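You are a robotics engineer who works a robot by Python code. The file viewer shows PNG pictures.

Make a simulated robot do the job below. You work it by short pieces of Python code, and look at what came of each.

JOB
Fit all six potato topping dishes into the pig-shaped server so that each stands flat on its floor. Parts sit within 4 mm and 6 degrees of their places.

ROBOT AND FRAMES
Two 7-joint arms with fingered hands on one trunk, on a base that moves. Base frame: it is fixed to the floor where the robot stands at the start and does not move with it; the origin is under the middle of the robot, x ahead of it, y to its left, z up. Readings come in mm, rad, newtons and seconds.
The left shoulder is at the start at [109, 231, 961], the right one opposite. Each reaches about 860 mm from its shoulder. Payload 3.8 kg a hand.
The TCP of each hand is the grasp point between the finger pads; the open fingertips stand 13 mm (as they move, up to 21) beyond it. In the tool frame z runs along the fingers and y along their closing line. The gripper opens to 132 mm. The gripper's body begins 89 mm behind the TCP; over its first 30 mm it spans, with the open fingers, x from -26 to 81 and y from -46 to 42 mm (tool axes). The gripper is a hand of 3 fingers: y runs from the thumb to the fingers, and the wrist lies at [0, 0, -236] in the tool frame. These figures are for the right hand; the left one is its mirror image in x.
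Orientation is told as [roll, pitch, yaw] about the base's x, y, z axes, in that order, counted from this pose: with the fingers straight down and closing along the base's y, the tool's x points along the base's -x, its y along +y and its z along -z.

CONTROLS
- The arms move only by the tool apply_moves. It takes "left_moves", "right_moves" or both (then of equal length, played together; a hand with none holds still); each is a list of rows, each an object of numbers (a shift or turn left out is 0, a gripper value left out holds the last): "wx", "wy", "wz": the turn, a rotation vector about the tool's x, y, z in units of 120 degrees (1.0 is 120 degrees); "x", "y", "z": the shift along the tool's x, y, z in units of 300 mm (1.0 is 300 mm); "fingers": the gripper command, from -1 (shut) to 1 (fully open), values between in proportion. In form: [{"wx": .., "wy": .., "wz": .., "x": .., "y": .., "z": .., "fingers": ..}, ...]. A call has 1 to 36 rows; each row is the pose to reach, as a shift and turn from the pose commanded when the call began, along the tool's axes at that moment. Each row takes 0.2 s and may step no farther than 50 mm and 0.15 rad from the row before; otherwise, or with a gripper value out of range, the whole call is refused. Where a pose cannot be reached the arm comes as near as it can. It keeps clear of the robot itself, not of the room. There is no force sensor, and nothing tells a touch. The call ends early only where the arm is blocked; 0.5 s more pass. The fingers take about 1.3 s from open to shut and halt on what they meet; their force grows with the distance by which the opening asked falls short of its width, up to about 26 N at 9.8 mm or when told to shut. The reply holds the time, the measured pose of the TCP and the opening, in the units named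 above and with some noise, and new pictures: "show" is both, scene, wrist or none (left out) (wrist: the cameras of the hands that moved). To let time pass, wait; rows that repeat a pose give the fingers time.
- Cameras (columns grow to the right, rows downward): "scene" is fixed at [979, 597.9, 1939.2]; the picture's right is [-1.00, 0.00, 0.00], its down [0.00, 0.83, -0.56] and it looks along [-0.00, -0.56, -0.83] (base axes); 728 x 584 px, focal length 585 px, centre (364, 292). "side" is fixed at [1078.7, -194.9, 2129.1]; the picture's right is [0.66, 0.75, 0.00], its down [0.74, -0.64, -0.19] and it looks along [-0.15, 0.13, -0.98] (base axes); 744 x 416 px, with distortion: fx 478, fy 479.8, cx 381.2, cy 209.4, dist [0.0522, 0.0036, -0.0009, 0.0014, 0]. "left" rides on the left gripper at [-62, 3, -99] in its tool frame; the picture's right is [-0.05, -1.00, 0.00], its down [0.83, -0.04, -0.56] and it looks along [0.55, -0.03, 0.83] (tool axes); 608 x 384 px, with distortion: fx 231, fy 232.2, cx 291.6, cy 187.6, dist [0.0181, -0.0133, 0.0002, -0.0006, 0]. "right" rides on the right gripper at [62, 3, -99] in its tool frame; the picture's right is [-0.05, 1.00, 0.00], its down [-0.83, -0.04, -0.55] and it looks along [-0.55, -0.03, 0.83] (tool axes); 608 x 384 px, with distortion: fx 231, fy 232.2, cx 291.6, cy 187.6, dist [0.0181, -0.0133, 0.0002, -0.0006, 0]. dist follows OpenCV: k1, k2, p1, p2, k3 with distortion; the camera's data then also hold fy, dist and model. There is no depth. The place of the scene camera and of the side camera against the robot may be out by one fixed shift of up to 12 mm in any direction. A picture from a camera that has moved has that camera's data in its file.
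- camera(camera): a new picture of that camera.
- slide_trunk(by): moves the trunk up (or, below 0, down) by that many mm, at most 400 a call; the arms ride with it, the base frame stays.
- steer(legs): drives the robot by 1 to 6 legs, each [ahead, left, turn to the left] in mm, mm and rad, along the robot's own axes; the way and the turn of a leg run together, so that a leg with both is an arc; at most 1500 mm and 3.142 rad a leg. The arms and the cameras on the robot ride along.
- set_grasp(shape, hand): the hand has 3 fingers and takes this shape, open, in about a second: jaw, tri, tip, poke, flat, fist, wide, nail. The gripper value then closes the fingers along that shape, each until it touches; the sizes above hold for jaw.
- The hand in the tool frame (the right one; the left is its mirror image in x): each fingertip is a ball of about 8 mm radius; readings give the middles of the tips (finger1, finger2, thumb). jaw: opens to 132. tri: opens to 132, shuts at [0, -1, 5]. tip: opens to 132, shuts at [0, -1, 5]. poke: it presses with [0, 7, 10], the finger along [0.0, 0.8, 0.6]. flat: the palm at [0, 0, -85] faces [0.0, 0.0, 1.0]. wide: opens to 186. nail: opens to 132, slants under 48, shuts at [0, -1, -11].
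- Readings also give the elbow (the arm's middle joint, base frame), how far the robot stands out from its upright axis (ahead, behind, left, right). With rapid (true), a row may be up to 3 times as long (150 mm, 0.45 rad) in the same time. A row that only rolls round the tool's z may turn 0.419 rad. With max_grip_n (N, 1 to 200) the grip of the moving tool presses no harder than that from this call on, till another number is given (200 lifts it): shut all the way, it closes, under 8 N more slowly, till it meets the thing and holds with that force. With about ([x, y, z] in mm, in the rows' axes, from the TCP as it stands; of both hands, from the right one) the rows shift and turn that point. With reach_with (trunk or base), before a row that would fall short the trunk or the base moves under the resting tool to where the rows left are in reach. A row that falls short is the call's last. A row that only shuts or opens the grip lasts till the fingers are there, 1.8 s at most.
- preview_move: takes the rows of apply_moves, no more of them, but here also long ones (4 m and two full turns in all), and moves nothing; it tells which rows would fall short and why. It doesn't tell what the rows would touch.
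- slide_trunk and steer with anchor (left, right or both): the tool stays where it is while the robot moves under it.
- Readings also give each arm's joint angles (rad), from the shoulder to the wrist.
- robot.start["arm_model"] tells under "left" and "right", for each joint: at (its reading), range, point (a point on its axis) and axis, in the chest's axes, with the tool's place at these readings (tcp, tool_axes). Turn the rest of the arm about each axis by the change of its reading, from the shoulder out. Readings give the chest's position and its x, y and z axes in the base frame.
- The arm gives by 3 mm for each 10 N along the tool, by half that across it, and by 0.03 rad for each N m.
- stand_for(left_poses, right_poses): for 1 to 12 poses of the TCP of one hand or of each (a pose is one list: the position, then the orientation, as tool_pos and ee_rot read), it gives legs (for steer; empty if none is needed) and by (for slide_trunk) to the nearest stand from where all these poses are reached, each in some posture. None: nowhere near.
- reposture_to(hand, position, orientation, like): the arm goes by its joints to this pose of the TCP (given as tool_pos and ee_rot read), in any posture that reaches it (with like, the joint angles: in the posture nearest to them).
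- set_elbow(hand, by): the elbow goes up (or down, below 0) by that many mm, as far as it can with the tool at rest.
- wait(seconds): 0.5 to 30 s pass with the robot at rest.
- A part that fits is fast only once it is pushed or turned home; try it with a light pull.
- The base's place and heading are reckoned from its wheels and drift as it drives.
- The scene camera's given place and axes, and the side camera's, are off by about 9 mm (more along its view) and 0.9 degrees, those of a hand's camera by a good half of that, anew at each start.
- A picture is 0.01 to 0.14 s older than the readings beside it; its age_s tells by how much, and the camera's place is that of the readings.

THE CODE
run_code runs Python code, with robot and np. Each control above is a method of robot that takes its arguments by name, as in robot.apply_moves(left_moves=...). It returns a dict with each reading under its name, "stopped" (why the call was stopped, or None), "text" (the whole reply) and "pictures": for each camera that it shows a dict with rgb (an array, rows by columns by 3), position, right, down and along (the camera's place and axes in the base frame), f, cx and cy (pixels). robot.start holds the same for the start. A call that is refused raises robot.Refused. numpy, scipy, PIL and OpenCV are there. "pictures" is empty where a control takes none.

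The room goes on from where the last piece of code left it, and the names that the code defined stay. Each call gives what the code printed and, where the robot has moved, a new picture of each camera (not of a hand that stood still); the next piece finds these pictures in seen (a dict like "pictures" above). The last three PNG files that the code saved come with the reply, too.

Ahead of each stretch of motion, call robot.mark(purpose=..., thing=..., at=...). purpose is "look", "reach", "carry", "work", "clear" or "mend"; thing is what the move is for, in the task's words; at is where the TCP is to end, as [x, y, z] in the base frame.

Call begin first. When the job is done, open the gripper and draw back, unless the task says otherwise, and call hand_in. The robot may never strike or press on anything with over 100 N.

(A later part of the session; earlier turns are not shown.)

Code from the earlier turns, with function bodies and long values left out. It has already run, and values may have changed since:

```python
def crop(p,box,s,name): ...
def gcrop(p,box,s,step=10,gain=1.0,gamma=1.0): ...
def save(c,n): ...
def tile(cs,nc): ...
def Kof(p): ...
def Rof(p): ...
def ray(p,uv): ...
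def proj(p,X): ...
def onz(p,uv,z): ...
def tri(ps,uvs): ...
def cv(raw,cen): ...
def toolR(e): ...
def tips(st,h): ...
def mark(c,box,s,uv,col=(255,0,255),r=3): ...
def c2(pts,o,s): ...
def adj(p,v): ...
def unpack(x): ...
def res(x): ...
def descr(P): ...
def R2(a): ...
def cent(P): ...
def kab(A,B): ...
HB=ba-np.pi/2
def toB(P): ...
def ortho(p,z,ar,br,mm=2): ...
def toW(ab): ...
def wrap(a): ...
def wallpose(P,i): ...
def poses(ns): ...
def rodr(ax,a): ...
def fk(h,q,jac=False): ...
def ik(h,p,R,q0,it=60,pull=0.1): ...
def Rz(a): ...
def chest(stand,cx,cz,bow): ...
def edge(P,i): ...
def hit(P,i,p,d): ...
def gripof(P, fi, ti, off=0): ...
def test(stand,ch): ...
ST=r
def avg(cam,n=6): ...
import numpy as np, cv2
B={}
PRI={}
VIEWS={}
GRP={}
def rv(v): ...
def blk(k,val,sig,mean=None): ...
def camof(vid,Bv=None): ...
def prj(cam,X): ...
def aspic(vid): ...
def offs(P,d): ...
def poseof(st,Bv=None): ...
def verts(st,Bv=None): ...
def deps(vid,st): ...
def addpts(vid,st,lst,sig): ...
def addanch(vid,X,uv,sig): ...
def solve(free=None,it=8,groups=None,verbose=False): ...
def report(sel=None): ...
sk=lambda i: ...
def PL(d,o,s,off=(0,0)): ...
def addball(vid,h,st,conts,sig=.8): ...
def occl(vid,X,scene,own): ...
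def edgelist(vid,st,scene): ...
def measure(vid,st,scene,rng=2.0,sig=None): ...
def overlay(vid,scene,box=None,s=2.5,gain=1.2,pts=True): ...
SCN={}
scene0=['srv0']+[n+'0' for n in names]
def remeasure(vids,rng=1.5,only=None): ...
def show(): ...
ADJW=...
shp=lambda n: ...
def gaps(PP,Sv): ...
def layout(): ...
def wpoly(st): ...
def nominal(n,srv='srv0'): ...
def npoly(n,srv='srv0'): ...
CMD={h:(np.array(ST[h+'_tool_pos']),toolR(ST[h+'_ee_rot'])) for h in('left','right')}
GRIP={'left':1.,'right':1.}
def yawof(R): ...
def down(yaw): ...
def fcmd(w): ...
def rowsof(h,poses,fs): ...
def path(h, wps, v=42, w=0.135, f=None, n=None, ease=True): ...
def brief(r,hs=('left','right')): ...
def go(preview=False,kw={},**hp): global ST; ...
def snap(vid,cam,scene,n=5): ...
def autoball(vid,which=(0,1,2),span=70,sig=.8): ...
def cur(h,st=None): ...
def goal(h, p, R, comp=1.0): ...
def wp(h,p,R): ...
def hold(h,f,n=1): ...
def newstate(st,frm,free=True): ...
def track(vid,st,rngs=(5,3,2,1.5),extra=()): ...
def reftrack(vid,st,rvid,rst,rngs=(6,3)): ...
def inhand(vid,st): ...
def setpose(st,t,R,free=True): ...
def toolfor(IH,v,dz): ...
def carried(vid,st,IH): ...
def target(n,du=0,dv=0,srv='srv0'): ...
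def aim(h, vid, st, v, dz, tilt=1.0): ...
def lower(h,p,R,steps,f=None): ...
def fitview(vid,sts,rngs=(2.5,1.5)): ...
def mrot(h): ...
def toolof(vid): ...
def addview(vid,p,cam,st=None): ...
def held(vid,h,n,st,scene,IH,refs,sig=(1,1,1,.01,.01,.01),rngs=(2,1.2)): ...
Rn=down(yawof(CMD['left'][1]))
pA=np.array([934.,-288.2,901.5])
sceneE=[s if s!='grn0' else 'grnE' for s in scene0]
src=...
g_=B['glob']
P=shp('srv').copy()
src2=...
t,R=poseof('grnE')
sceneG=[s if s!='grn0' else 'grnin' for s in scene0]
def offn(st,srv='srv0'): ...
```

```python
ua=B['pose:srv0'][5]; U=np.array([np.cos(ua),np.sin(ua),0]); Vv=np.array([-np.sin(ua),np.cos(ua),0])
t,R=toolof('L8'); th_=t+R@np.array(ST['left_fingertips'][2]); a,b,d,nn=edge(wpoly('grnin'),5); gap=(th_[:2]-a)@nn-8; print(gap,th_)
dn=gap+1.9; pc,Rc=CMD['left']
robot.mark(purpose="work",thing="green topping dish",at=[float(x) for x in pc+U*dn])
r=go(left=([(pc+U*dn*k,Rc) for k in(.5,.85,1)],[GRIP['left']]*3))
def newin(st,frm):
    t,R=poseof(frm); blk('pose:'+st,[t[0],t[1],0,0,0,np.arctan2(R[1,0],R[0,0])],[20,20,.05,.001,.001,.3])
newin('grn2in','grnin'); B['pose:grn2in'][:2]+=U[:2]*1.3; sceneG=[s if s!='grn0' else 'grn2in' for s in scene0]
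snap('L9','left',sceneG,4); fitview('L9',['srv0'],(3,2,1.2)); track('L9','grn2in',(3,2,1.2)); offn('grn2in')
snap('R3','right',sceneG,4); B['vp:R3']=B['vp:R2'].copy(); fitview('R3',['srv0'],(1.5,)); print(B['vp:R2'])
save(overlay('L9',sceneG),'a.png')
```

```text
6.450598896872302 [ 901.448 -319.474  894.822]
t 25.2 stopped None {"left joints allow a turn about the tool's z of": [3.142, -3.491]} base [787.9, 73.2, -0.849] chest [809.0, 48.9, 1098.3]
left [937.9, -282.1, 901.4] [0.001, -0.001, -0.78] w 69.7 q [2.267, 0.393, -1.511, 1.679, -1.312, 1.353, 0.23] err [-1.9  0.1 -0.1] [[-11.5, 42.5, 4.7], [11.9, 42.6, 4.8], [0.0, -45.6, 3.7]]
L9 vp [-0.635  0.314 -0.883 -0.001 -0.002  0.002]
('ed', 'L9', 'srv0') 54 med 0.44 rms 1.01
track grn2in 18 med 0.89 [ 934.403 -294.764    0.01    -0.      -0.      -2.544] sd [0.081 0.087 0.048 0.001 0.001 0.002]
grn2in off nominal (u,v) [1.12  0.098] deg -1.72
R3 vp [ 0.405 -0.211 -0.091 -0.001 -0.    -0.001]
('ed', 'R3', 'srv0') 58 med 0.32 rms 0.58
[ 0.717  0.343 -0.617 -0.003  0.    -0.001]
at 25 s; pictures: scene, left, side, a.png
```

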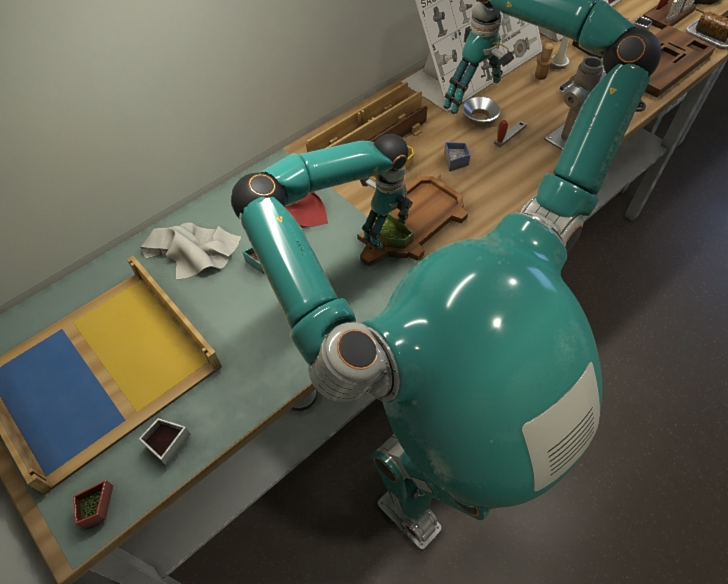

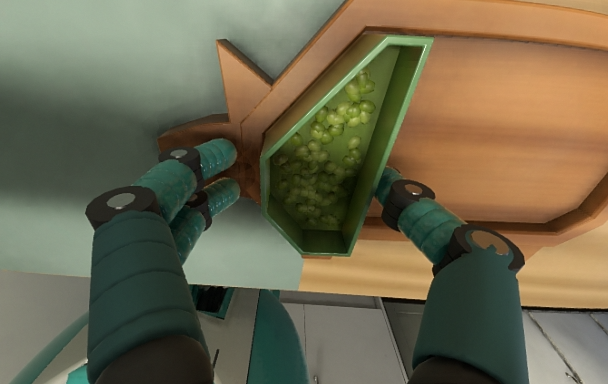

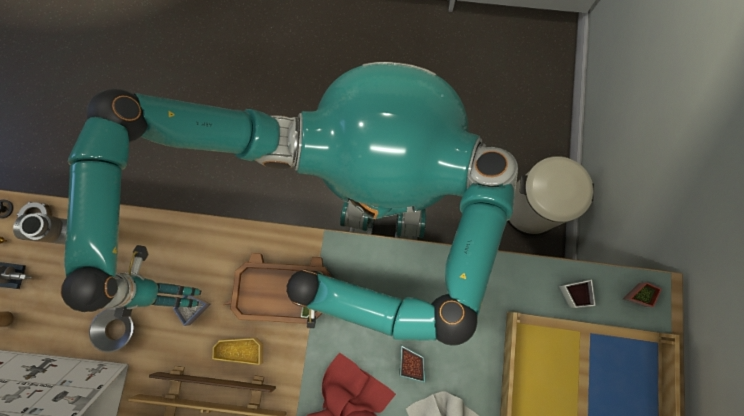

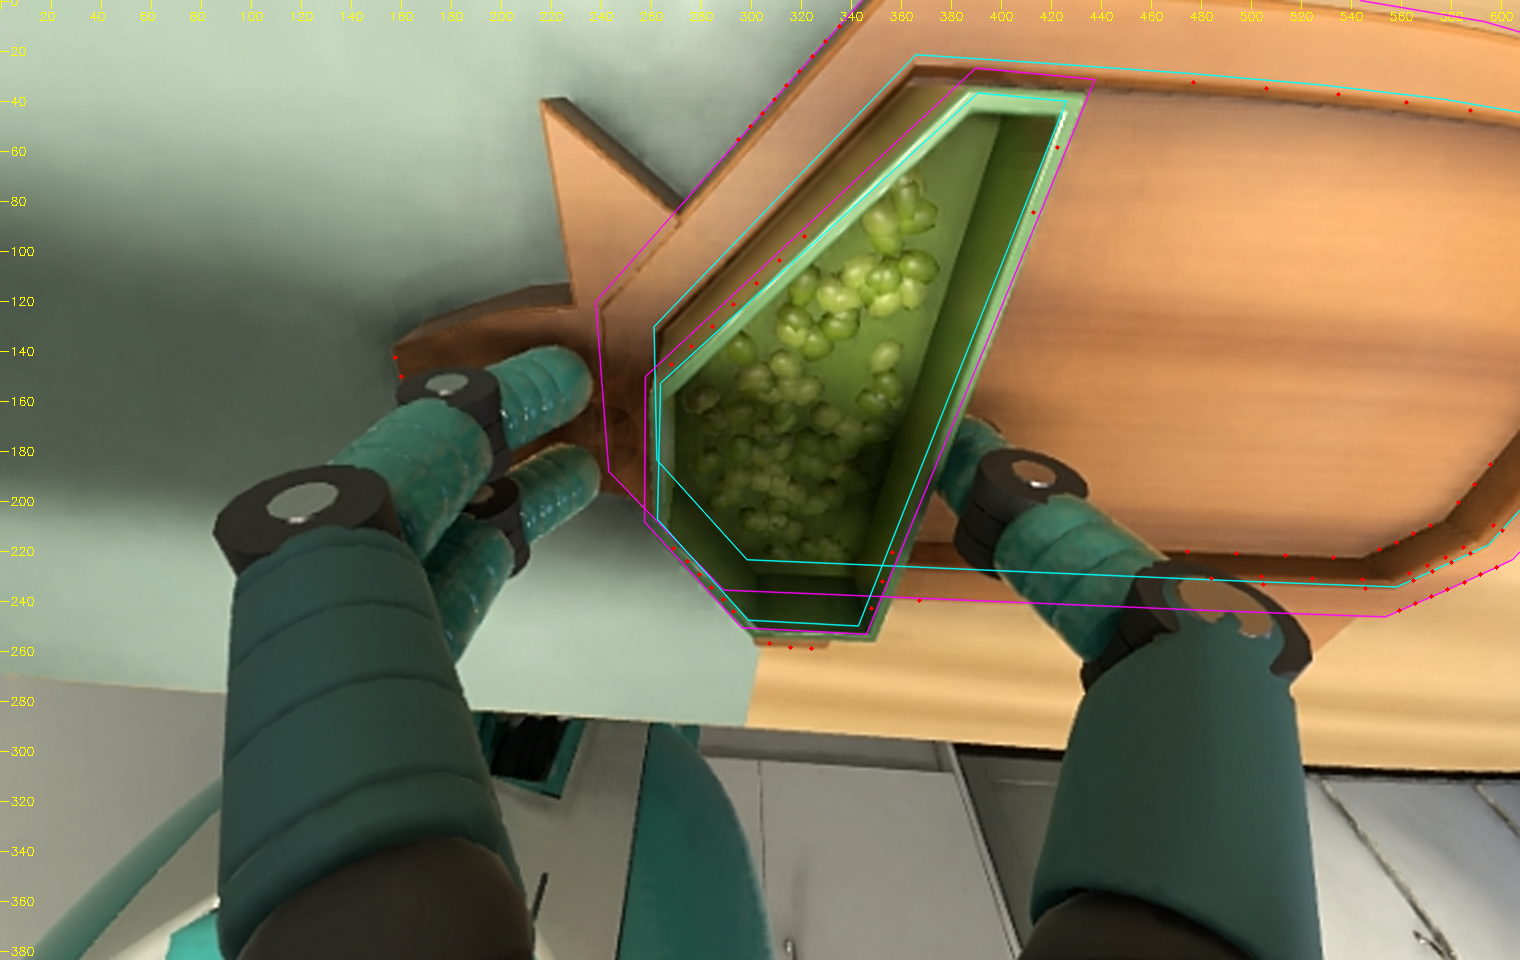

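```python
def samples(vid,st):
    V,E=edgelist(vid,st,SCN[vid]); cam=camof(vid); X=[];T=[]
    for kind,ka,kb,u0,u1 in E:
        for k in([ka[0],'it'] if kind=='r' else [None]):
            a,b=(V[ka[0]][ka[1]],V[kb[0]][kb[1]]) if k is None else (V[k][ka[1]],V[k][kb[1]]); L=np.linalg.norm(b-a)
            us=np.linspace(u0+1.5/L,u1-1.5/L,int(np.clip(L*(u1-u0)/2.5,3,25))); X+=list(a+(b-a)*us[:,None]); T+=[(b-a)/L]*len(us)
    X=np.array(X);T=np.array(T); uv=prj(cam,X); Hh,Ww=cam[2]['rgb'].shape[:2]
    ok=(uv.min(1)>6)&(uv[:,0]<Ww-7)&(uv[:,1]<Hh-7)&((X-cam[0])@cam[1][2]>20)&~occl(vid,X,SCN[vid],st)
    return X[ok],T[ok]
def gradim(vid):
    p=VIEWS[vid]
    if 'gx' not in p:
        L=np.log(cv2.GaussianBlur(p['f32'],(0,0),.6)+20); p['gx']=cv2.Sobel(L,cv2.CV_32F,1,0,ksize=3)/8; p['gy']=cv2.Sobel(L,cv2.CV_32F,0,1,ksize=3)/8
    return p['gx'],p['gy']
def score(vid,X,T,D):
    cam=camof(vid); gx,gy=gradim(vid); tg=prj(cam,X+T)-prj(cam,X); tg/=np.linalg.norm(tg,axis=1)[:,None]
    uv=prj(cam,(X[None]+D[:,None]).reshape(-1,3)).reshape(len(D),-1,2).astype(np.float32)
    a=cv2.remap(gx,uv[...,0],uv[...,1],cv2.INTER_LINEAR); b=cv2.remap(gy,uv[...,0],uv[...,1],cv2.INTER_LINEAR)
    g=np.linalg.norm(-a*tg[None,:,1,None]+b*tg[None,:,0,None],axis=2); return np.sqrt(np.minimum(g,.3)).mean(1)
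def grid(r,rz,s=.4):
    a=np.arange(-r,r+.01,s); z=np.arange(-rz,rz+.01,s) if rz else [0.]; return np.array(np.meshgrid(a,a,z)).reshape(3,-1).T
def coarse_view(vid,sts,r=3.2):
    XT=[samples(vid,s) for s in sts]; X=np.concatenate([x for x,_ in XT]); T=np.concatenate([t for _,t in XT]); D=grid(r,r); s=score(vid,X,T,D); i=s.argmax(); B['vp:'+vid][:3]-=D[i]; print('coarse',vid,-D[i],round(s[i],3),round(s.mean(),3))
def coarse_obj(vid,st,r=3.2,rz=0,ra=.03):
    X,T=samples(vid,st); D=grid(r,rz); c=poseof(st)[0]; best=(-1,)
    for a in np.arange(-ra,ra+1e-6,.01):
        s=score(vid,(X-c)@Rz(a).T+c,T@Rz(a).T,D); i=s.argmax()
        if s[i]>best[0]: best=(s[i],D[i],a,s.mean())
    B['pose:'+st][:3]+=best[1]; B['pose:'+st][5]+=best[2]; print('coarse',st,best[1],round(best[2],3),round(best[0],3),round(best[3],3))
def fitview(vid,sts,rngs=(1.5,1.2),r=3.2):
    if r: B['vp:'+vid][:]=0; coarse_view(vid,sts,r)
    for rng in rngs:
        for s in sts: measure(vid,s,SCN[vid],rng)
        solve(it=4,free=lambda k:k=='vp:'+vid,groups=lambda k:k[1]==vid and k[2] in sts)
    print(vid,'vp',B['vp:'+vid]); report(lambda k:k[1]==vid and k[2] in sts)
newin('grn2in','grnin'); B['pose:grn2in'][:2]+=U[:2]*1.3
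fitview('L9',['srv0']); coarse_obj('L9','grn2in'); track('L9','grn2in',(1.5,1.2)); offn('grn2in')
save(overlay('L9',sceneG),'a.png')
```

```text
coarse L9 [ 0.  -1.6 -0.8] 0.436 0.283
L9 vp [-0.404 -1.788 -0.868  0.    -0.001 -0.001]
('ed', 'L9', 'srv0') 68 med 0.30 rms 0.68
coarse grn2in [-1.6 -0.8  0. ] 0.0 0.487 0.322
track grn2in 37 med 0.61 [ 931.89  -295.672    0.094    0.001    0.001   -2.52 ] sd [0.057 0.052 0.044 0.001 0.001 0.001]
grn2in off nominal (u,v) [-1.285  1.263] deg -0.33
at 25 s; pictures: a.png
```

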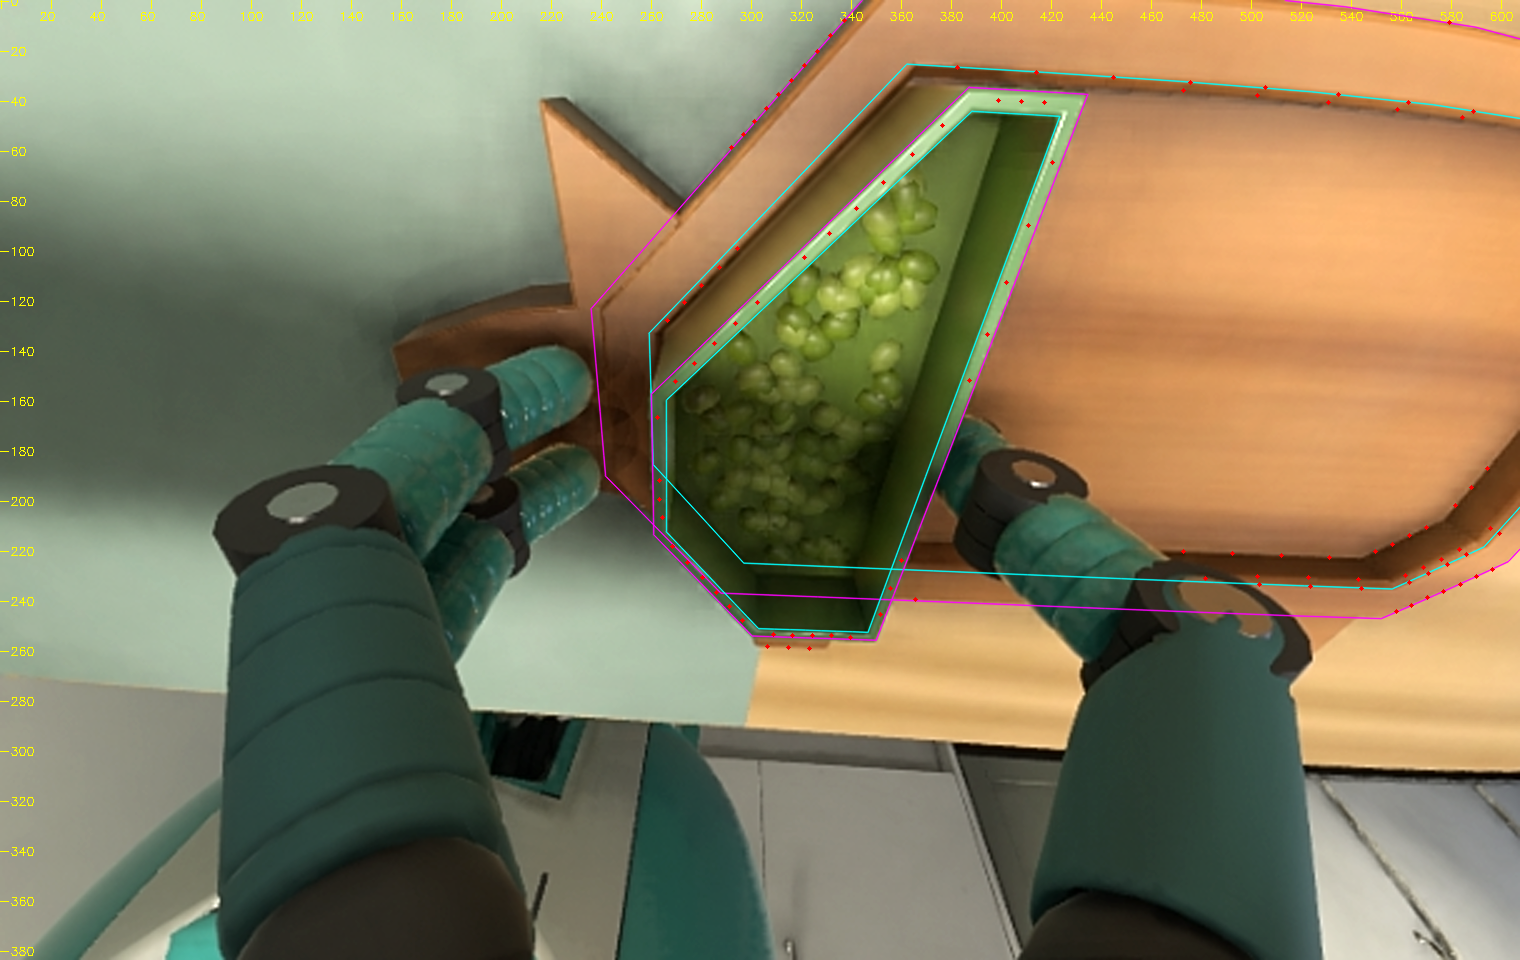

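```python
snap('sc2','scene',sceneG,8); snap('sd2','side',sceneG,8)
def shift(v0,v1,box):
    x0,y0,x1,y1=box; f=lambda v:(lambda g:g-cv2.GaussianBlur(g,(0,0),3))(np.log(VIEWS[v]['f32'].mean(2)+10).astype(np.float32))[y0:y1,x0:x1].copy()
    c,M=cv2.findTransformECC(f(v0),f(v1),np.eye(2,3,dtype=np.float32),cv2.MOTION_TRANSLATION,(3,100,1e-5),None,1); return M[:,2].round(2),round(c,3)
print('scene tail',shift('sc0','sc2',(425,175,470,222)),'blue',shift('sc0','sc2',(440,138,475,172)),'snout',shift('sc0','sc2',(355,250,385,270)))
print('side tail',shift('sd0','sd2',(226,250,270,325)),'yellow',shift('sd0','sd2',(208,333,265,368)))
for nm,b in[('blue',(245,80,320,155)),('yel',(330,135,428,192)),('tail',(335,20,400,122)),('green',(495,60,545,98)),('ear',(556,62,585,82))]: print('R2->R3',nm,shift('R2','R3',b),'R1->R3',shift('R1','R3',b) if nm in('blue','yel','tail') else '')
Sv=verts('srv0')['if'][:,:2]
for st in('grnin','grn2in'):
    print(st,[[round((edge(Sv,j)[0]-p)@edge(Sv,j)[3],2) for p in edge(wpoly(st),i)[:2]] for n,i,j in ADJW if n=='grn'])
save(tile([gcrop(VIEWS[v],(230,10,440,170),4,gain=1.6,gamma=.8) for v in('L8','L9')]+[gcrop(VIEWS[v],(480,20,608,115),6.5,gain=1.6,gamma=.8) for v in('R2','R3')],2),'a.png')
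```

```text
scene tail (array([-0.03, -0.06], dtype=float32), 0.994) blue (array([ 0.02, -0.03], dtype=float32), 0.991) snout (array([0.1 , 0.35], dtype=float32), 0.786)
side tail (array([-0.05, -0.03], dtype=float32), 0.994) yellow (array([-0.02,  0.03], dtype=float32), 0.994)
R2->R3 blue (array([0.08, 0.01], dtype=float32), 0.965) R1->R3 (array([0.48, 0.22], dtype=float32), 0.906)
R2->R3 yel (array([ 0.14, -0.01], dtype=float32), 0.995) R1->R3 (array([0.45, 0.2 ], dtype=float32), 0.975)
R2->R3 tail (array([ 0.11, -0.02], dtype=float32), 0.996) R1->R3 (array([0.5 , 0.28], dtype=float32), 0.978)
R2->R3 green (array([ 1.09, -0.27], dtype=float32), 0.975) R1->R3 
R2->R3 ear (array([0.59, 0.15], dtype=float32), 0.986) R1->R3 
grnin [[np.float64(-0.36), np.float64(-0.7)], [np.float64(0.34), np.float64(0.62)], [np.float64(1.68), np.float64(1.84)], [np.float64(2.15), np.float64(2.12)], [np.float64(1.53), np.float64(1.42)]]
grn2in [[np.float64(-0.65), np.float64(-0.81)], [np.float64(0.27), np.float64(0.78)], [np.float64(1.86), np.float64(2.21)], [np.float64(2.42), np.float64(2.76)], [np.float64(1.76), np.float64(1.75)]]
at 25 s; pictures: a.png
```

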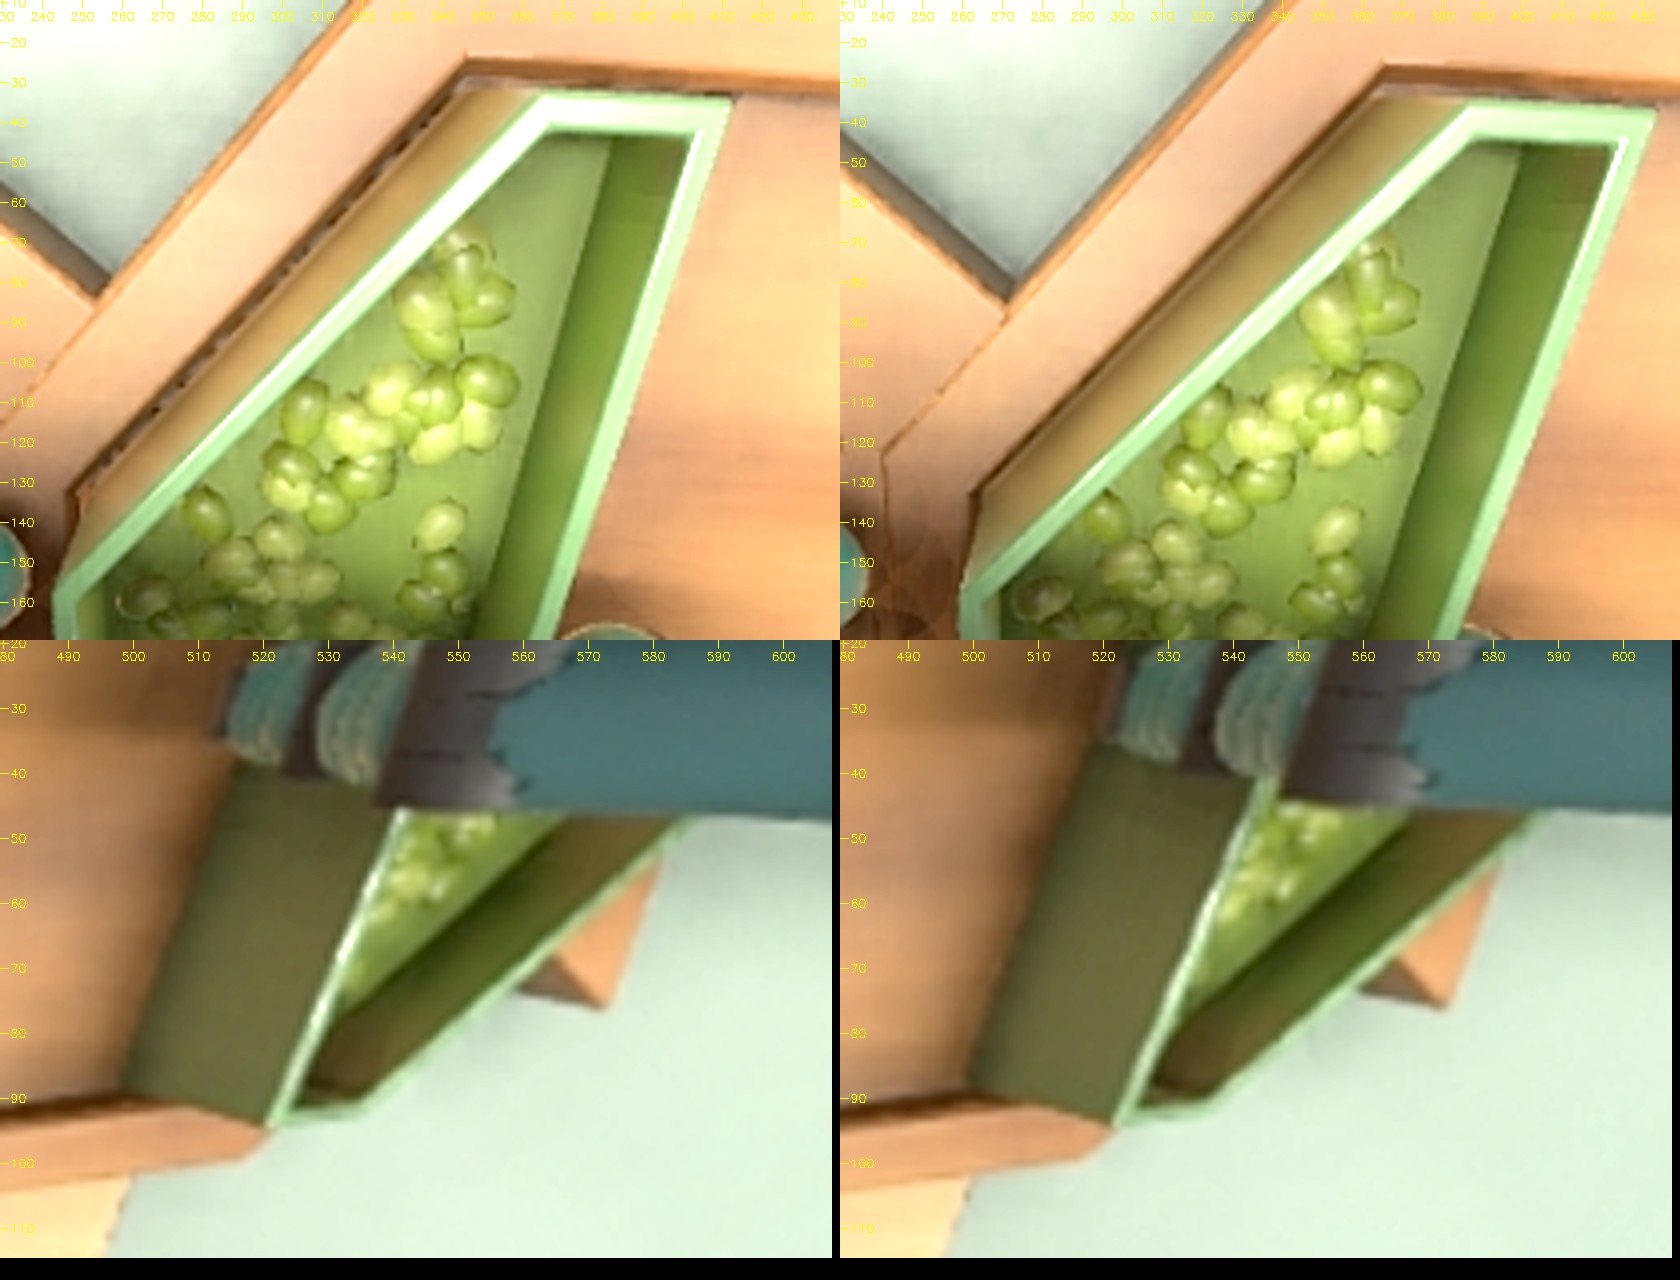

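```python
for v in('L5','L8','L9'): print(v,toolof(v)[0],cur('left',VIEWS[v]['st'])[0],B['vp:'+v])
def ov2(vid,box,s,keys=('it','ic','ot','xt')):
    c=gcrop(VIEWS[vid],box,s,step=20,gain=1.4,gamma=.85); V=verts('srv0'); cam=camof(vid)
    for k,col in(('it',(0,255,255)),('ic',(0,0,255)),('ot',(255,0,255))):
        X=V[k]; Y=np.concatenate([np.linspace(X[i],X[(i+1)%8],30) for i in range(8)]); mark(c,box,s,prj(cam,Y),col,1)
    mark(c,box,s,prj(cam,V['xt']),(255,255,255),3); return c
save(tile([ov2(v,(140,0,400,200),4.5) for v in('L5',)]+[ov2('L9',(140,0,400,200),4.5)],1),'a.png')
save(ov2('L1',(300,80,420,210),9),'b.png')
```

```text
L5 [ 933.094 -288.022  918.433] [ 933.2 -288.6  918.9] [-0.33   0.225 -0.063 -0.001  0.     0.   ]
L8 [ 932.626 -288.415  899.257] [ 932.1 -288.7  899.9] [ 0.237  0.165 -0.8   -0.002  0.003  0.001]
L9 [ 937.924 -283.253  900.219] [ 937.9 -282.1  901.4] [-0.404 -1.788 -0.868  0.    -0.001 -0.001]
at 25 s; pictures: a.png, b.png
```

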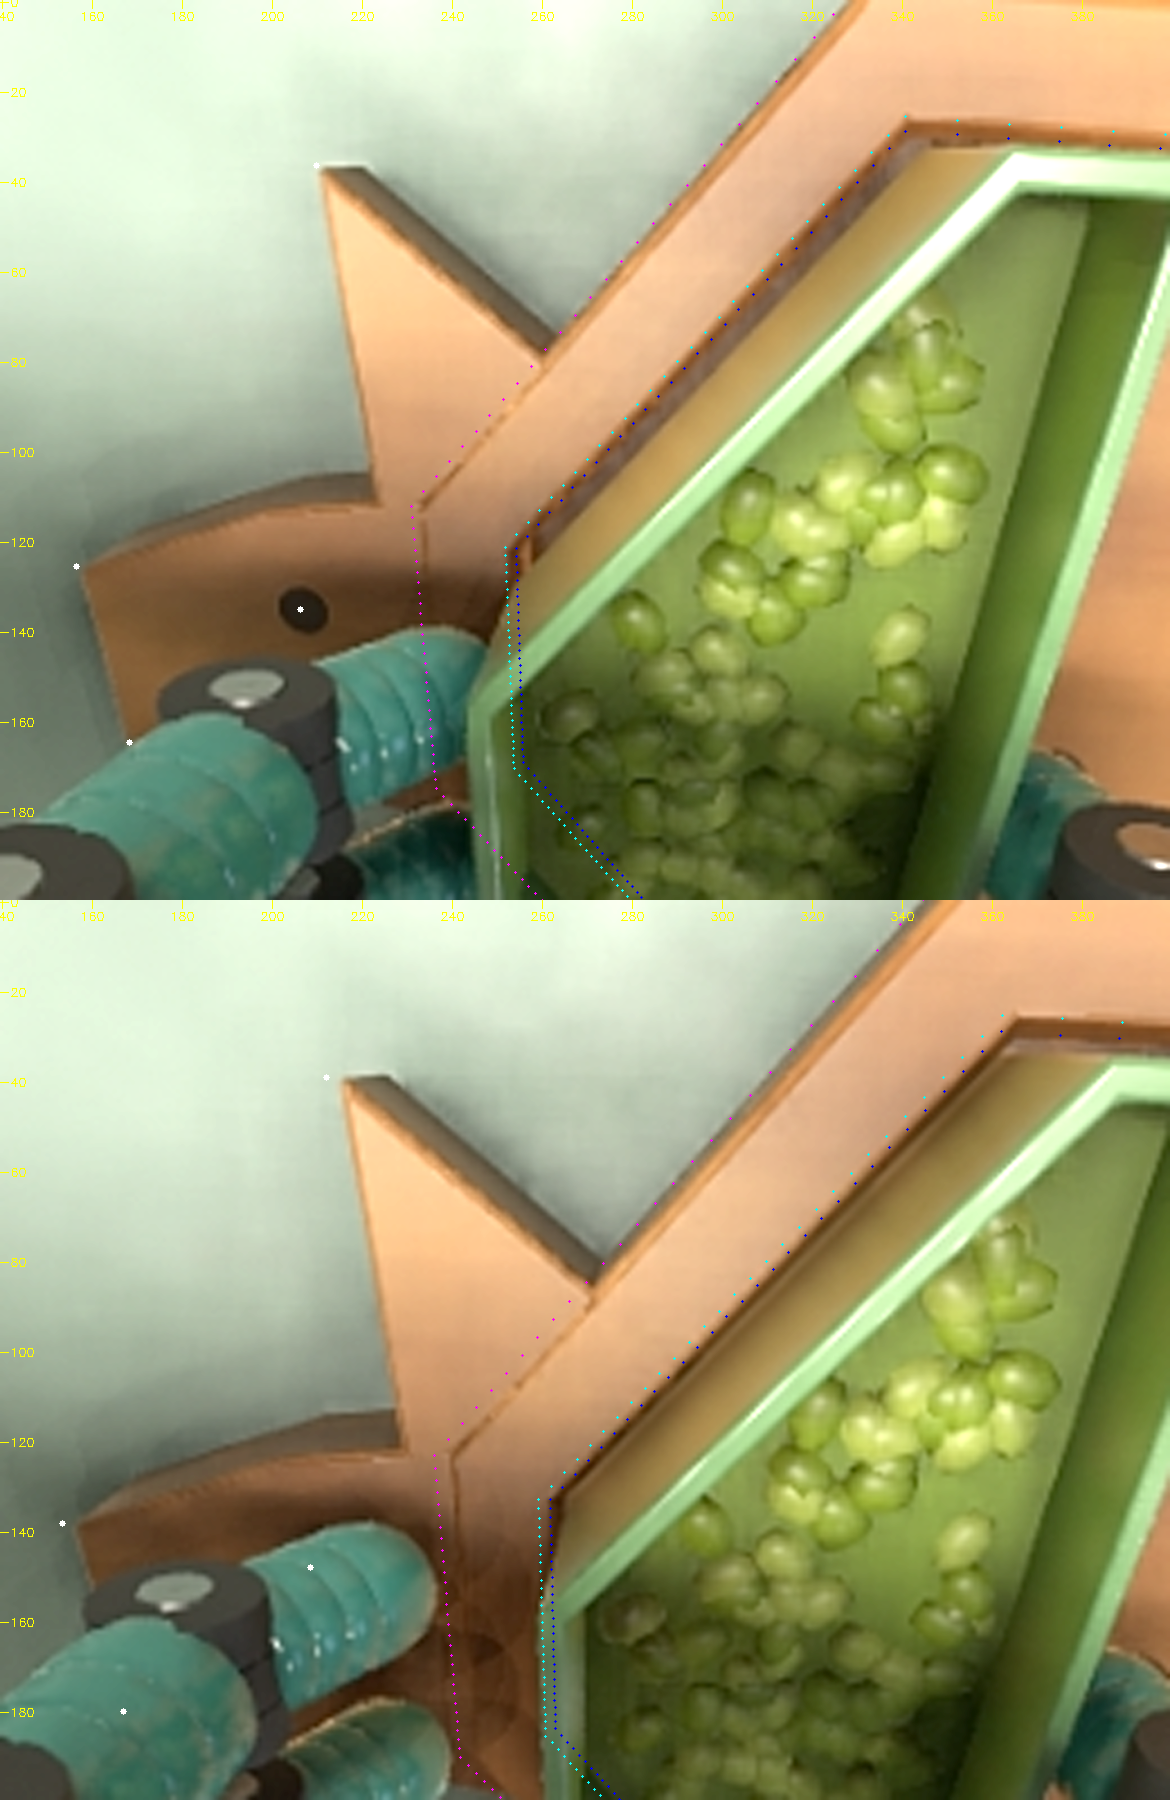

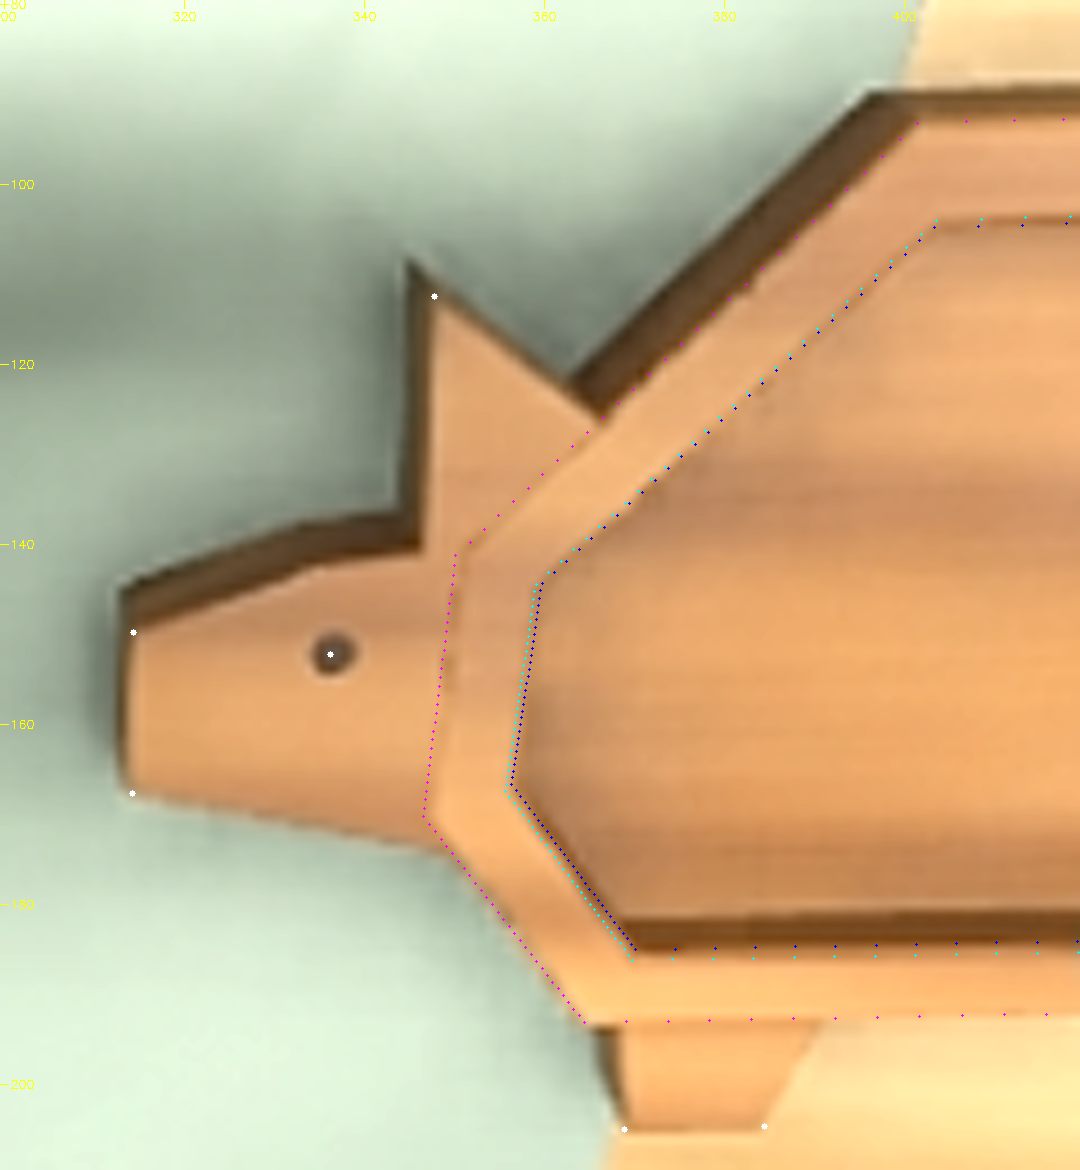

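```python
# more outline points on the top face: ear/head junction, ear/rim junction, head kink, head/rim junction, leg roots
ztop=B['glob'][0]+B['glob'][3]; q=aspic('L1'); ex=onz(q,[(346.6,140.6),(366.5,126.5),(334.5,142.6),(349.5,174.),(368.5,193.3),(391,193)],ztop)[:,:2]
v=B['pose:srv0']; P=np.r_[shp('srv')[:16],(ex-v[:2])@R2(v[5])]; blk('shape:srv',P.ravel(),2.)
i0=src2.index("    if st.startswith('srv'):\n        for i in range(8):"); i1=src2.index("    else:\n        n=len(V['ot'])")
src2=src2[:i0]+"""    if st.startswith('srv'):
        cam=camof(vid)
        def sep(k1,k2,i,j):
            q=prj(cam,[(V[k][i]+V[k][j])/2 for k in(k1,k2)]+[V[k1][i]*.45+V[k1][j]*.55]); tg=q[2]-q[0]; tg/=np.linalg.norm(tg)+1e-9; return (q[1]-q[0])@[tg[1],-tg[0]]
        # polarity: +1 brighter to the left of a->b (outside of the clockwise outline), -1 darker
        for i in range(8):
            j=(i+1)%8; f=facing('it',i,8); s=-sep('it','ic',i,j)
            if s>2.0: E+=[('p',('it',i),('it',j),0,1),('p' if f<0 else 'm',('ic',i),('ic',j),0,1)]
            elif f<-.15: E.append(('p',('im',i),('im',j),0,1))
            elif s<0 and cam[2]['cam'] in('left','right'): E.append(('e',('im',i),('im',j),0,1))
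            if f<-.15: E.append(('m',('if',i),('if',j),0,1))
        for i,u0,u1 in[(7,0,1),(0,0,1),(1,0,.6) if False else (1,.35,1),(2,0,1),(3,.28,.74),(4,0,.8),(6,.5,1)]:
            j=(i+1)%8; f=facing('ot',i,8)
            if f<-.03: E.append(('e',('ot',i),('ot',j),u0,u1))
            elif sep('ot','ob',i,j)>2: E+=[('m',('ot',i),('ot',j),u0,u1),('p',('ob',i),('ob',j),u0,u1)]
        for i,j in[(3,2),(2,10),(10,8),(8,1),(1,9),(11,3),(13,5),(5,4),(4,12),(7,6)]:
            a,b=V['xt'][i],V['xt'][j]; nn=np.cross(up,b-a); f=nn@(pos-(a+b)/2)/np.linalg.norm(nn)/np.linalg.norm(pos-(a+b)/2)
            if f<-.03: E.append(('e',('xt',i),('xt',j),0,1))
            elif sep('xt','xb',i,j)>2: E.append(('m',('xt',i),('xt',j),0,1))
"""+src2[i1:]
src2=src2.replace("                pk=[j for j in range(1,len(g)-1) if g[j]>=g[j-1] and g[j]>g[j+1] and abs(sm[j])<=rng and g[j]>12]",
"""                if kind in'pm': g=np.maximum((pr[4:]-pr[:-4]).sum(1)/3**.5*(-1 if kind=='p' else 1),0)
                pk=[j for j in range(1,len(g)-1) if g[j]>=g[j-1] and g[j]>g[j+1] and abs(sm[j])<=rng and g[j]>9]""")
src2=src2.replace("j=max(pk,key=lambda j:g[j]**.5*np.exp(-(sm[j]/rng)**2*1.5))","j=max(pk,key=lambda j:g[j]*np.exp(-(sm[j]/rng)**2))")
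exec(src2)
def score(vid,X,T,D,pol):
    cam=camof(vid); gx,gy=gradim(vid); tg=prj(cam,X+T)-prj(cam,X); tg/=np.linalg.norm(tg,axis=1)[:,None]
    uv=prj(cam,(X[None]+D[:,None]).reshape(-1,3)).reshape(len(D),-1,2).astype(np.float32)
    a=cv2.remap(gx,uv[...,0],uv[...,1],cv2.INTER_LINEAR); b=cv2.remap(gy,uv[...,0],uv[...,1],cv2.INTER_LINEAR)
    G=a*tg[None,:,1,None]-b*tg[None,:,0,None]; g=np.where(pol==0,np.linalg.norm(G,axis=2),np.maximum(G.sum(2)/3**.5*pol,0)); return np.sqrt(np.minimum(g,.3)).mean(1)
def samples(vid,st):
    V,E=edgelist(vid,st,SCN[vid]); cam=camof(vid); X=[];T=[];Pp=[]
    for kind,ka,kb,u0,u1 in E:
        for k in([ka[0],'it'] if kind=='r' else [None]):
            a,b=(V[ka[0]][ka[1]],V[kb[0]][kb[1]]) if k is None else (V[k][ka[1]],V[k][kb[1]]); L=np.linalg.norm(b-a)
            us=np.linspace(u0+1.5/L,u1-1.5/L,int(np.clip(L*(u1-u0)/2.5,3,25))); X+=list(a+(b-a)*us[:,None]); T+=[(b-a)/L]*len(us); Pp+=[{'p':1,'m':-1}.get(kind,0)]*len(us)
    X=np.array(X);T=np.array(T); uv=prj(cam,X); Hh,Ww=cam[2]['rgb'].shape[:2]
    ok=(uv.min(1)>6)&(uv[:,0]<Ww-7)&(uv[:,1]<Hh-7)&((X-cam[0])@cam[1][2]>20)&~occl(vid,X,SCN[vid],st)
    return X[ok],T[ok],np.array(Pp)[ok]
def coarse_view(vid,sts,r=3.2):
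    XT=[samples(vid,s) for s in sts]; X,T,Pp=[np.concatenate([x[k] for x in XT]) for k in range(3)]; D=grid(r,r); s=score(vid,X,T,D,Pp); i=s.argmax(); B['vp:'+vid][:3]-=D[i]; print('coarse',vid,-D[i],round(s[i],3),round(s.mean(),3))
def coarse_obj(vid,st,r=3.2,rz=0,ra=.03):
    X,T,Pp=samples(vid,st); D=grid(r,rz); c=poseof(st)[0]; best=(-1,)
    for a in np.arange(-ra,ra+1e-6,.01):
        s=score(vid,(X-c)@Rz(a).T+c,T@Rz(a).T,D,Pp); i=s.argmax()
        if s[i]>best[0]: best=(s[i],D[i],a,s.mean())
    B['pose:'+st][:3]+=best[1]; B['pose:'+st][5]+=best[2]; print('coarse',st,best[1],round(best[2],3),round(best[0],3),round(best[3],3))
B['glob'][6:8]=1.7
SV_=['L1','R1','L2','L5','L8','R2','L9','R3','sc0','sd0']
d=np.r_[U[:2]*1.5,0]; B['vp:L9'][:3]+=d; B['pose:grn2in'][:2]+=d[:2]
for rng in(2.5,2,1.5):
    remeasure(SV_,rng,only=['srv0']); remeasure(['L9','R3','L8','R2'],1.5,only=['grnin','grn2in']); sg=solve(it=4); print(B['glob'])
show(); LAY=layout(); report(lambda k:k[2] in('srv0','grnin','grn2in') and k[0]=='ed'); offn('grnin'); offn('grn2in')
for v in('L5','L8','L9'): print(v,toolof(v)[0],cur('left',VIEWS[v]['st'])[0],B['vp:'+v])
save(overlay('L9',sceneG,(140,0,608,270),3.4),'a.png')
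```

```text
[861.629  38.421   2.78   18.838   7.35   13.816   1.474   1.184]
[861.527  38.431   2.78   18.873   7.376  13.835   1.496   1.212]
[861.545  38.41    2.781  18.853   7.362  13.846   1.519   1.19 ]
cam:left [-5.968  0.498 -5.28   0.001 -0.001  0.002]
cam:right [ 0.684  1.189 10.819 -0.007  0.002  0.001]
cam:scene [-15.017   3.173   1.898  -0.005  -0.021   0.015]
cam:side [-11.543   4.432  -7.527   0.004   0.005   0.007]
glob [861.545  38.41    2.781  18.853   7.362  13.846   1.519   1.19 ]
tipr [7.74  8.223]
yel
 len [116.47   27.612  20.784  84.37   22.209  46.323] 
 ang [ 80.312  98.1   138.01  133.657 133.629 136.291] 
 dir [-138.329  139.771   97.782   51.439    5.069  -38.64 ] area -5776
blu
 len [52.529 45.552 58.395 72.002] 
 ang [ 79.969 105.059 102.385  72.586] 
 dir [175.051 100.11   22.496 -84.918] area -3161
tea
 len [62.678 71.206 60.261 57.983] 
 ang [ 74.488  99.162  66.986 119.364] 
 dir [-143.896  135.266   22.252  -38.384] area -3726
grn
 len [ 31.161  39.57   33.926  67.358  16.917 115.227] 
 ang [ 94.16  126.742 142.539 137.822 132.714  86.023] 
 dir [-169.682  137.06    99.6     57.422   10.136  -83.842] area -5250
wht
 len [48.565 58.242 70.373 63.666] 
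 ang [ 93.606 107.336  79.145  79.914] 
 dir [-125.686  161.649   60.795  -39.292] area -3556
red
 len [58.02  59.97  37.48  50.042] 
 ang [ 99.36   61.28  113.797  85.563] 
 dir [-150.241   91.04    24.836  -69.601] area -2461
 len [ 22.709  84.123  22.81  192.778  39.639  33.88   68.117 170.492] 
 ang [135.081 135.093 135.181 134.432 127.239 143.409 136.969 132.595] 
 dir [ 135.115   90.208   45.389   -0.179  -52.94   -89.531 -132.561 -179.966] area -25204
gaps [0.624 1.854] rms 0.23714300445913947
('ed', 'sc0', 'srv0') 59 med 0.17 rms 0.30
('ed', 'sd0', 'srv0') 34 med 0.60 rms 0.70
('ed', 'L1', 'srv0') 94 med 0.29 rms 0.49
('ed', 'R1', 'srv0') 95 med 0.36 rms 0.80
('ed', 'L2', 'srv0') 26 med 0.61 rms 1.02
('ed', 'L5', 'srv0') 118 med 0.40 rms 0.62
('ed', 'L8', 'srv0') 108 med 0.54 rms 0.96
('ed', 'L8', 'grnin') 35 med 0.30 rms 0.48
('ed', 'R2', 'srv0') 53 med 0.35 rms 0.84
('ed', 'R2', 'grnin') 14 med 0.30 rms 0.39
('ed', 'L9', 'srv0') 121 med 0.31 rms 0.66
('ed', 'L9', 'grn2in') 35 med 0.31 rms 0.84
('ed', 'R3', 'srv0') 53 med 0.40 rms 0.81
('ed', 'R3', 'grn2in') 14 med 0.32 rms 0.43
grnin off nominal (u,v) [-0.523  0.968] deg 0.15
grn2in off nominal (u,v) [0.377 1.075] deg -0.04
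L5 [ 933.138 -287.8    918.794] [ 933.2 -288.6  918.9] [-0.329  0.42   0.306 -0.001  0.001 -0.001]
L8 [ 932.523 -288.069  899.814] [ 932.1 -288.7  899.9] [ 0.082  0.452 -0.243 -0.001  0.002  0.001]
L9 [ 938.628 -282.015  900.397] [ 937.9 -282.1  901.4] [ 0.56  -0.324 -0.717 -0.002  0.001  0.   ]
at 25 s; pictures: a.png
```

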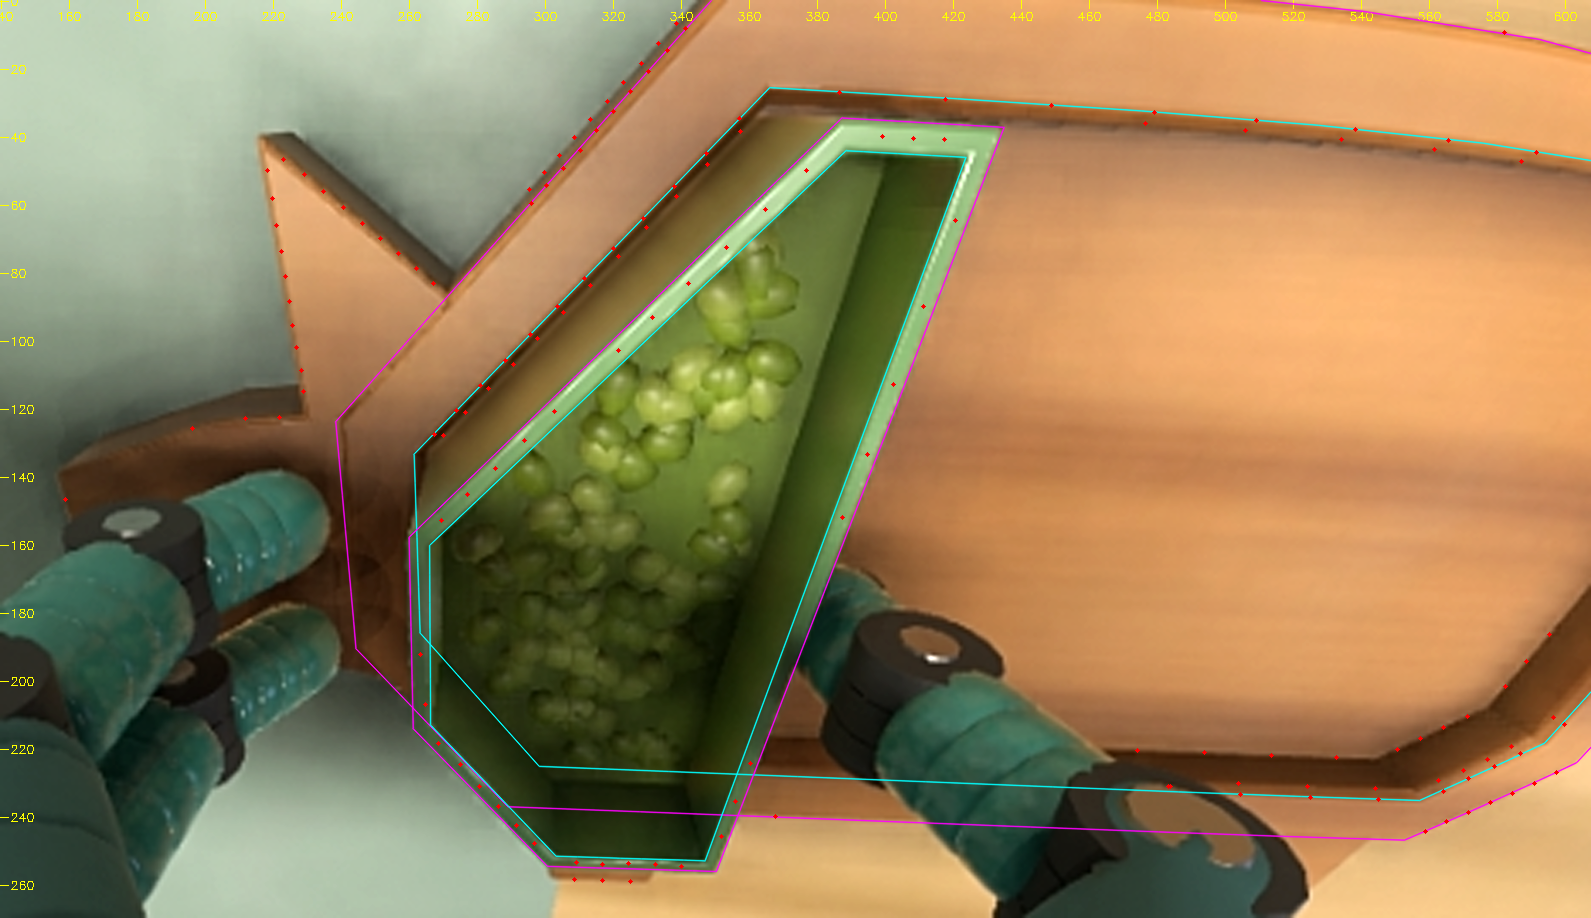

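```python
g,yg,w=gripof(wpoly('wht0'),0,2); print(g,toB(g),np.degrees(wrap(yg-HB)),w)
p0=CMD['left'][0]; turn=wrap(yg-yawof(CMD['left'][1])); print(turn)
pu=p0-U*5
pl=path('left',[[pu[0],pu[1],912,0],[pu[0],pu[1],945,0],[*(pu[:2]*.8+g*.2),990,turn*.2],[*(pu[:2]*.15+g*.85),985,turn*.85],[*g,945,turn,down(yg)]],v=44,f=fcmd(88))
pl=(pl[0],[GRIP['left']]*2+pl[1][2:]); r=go(True,left=pl)
if 'every row' in r['text']:
    robot.mark(purpose="reach",thing="white topping dish",at=[float(g[0]),float(g[1]),891.])
    r=go(left=pl); snap('L10','left',sceneG,4); coarse_obj('L10','wht0',5,0,.05); save(overlay('L10',sceneG),'a.png')
```

```text
[1369.269  212.118] [[ 751.984 1163.792]] -76.59654849354446 60.32628771364696
-1.4035485701092232
19 every row is in reach
left fingertips at the last pose, as now bent (base frame): [[1397.0, 178.0, 939.0], [1410.0, 198.0, 939.0], [1332.0, 238.0, 940.0]]
t 29.5 stopped None {"left joints allow a turn about the tool's z of": [0.175, -5.934]} base [787.9, 73.2, -0.849] chest [808.3, 49.0, 1099.5]
left [1368.1, 213.6, 940.4] [0.004, -0.001, -2.177] w 86.6 q [1.892, 2.396, -1.567, 2.098, -1.293, 1.459, -2.803] err [-1.2  1.5 -4.6] [[-11.7, 52.8, 5.0], [12.0, 51.2, 4.9], [-0.6, -52.9, 3.5]]
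coarse wht0 [-1.  -0.6  0. ] 0.0 0.494 0.315
at 30 s; pictures: scene, left, side, a.png
```

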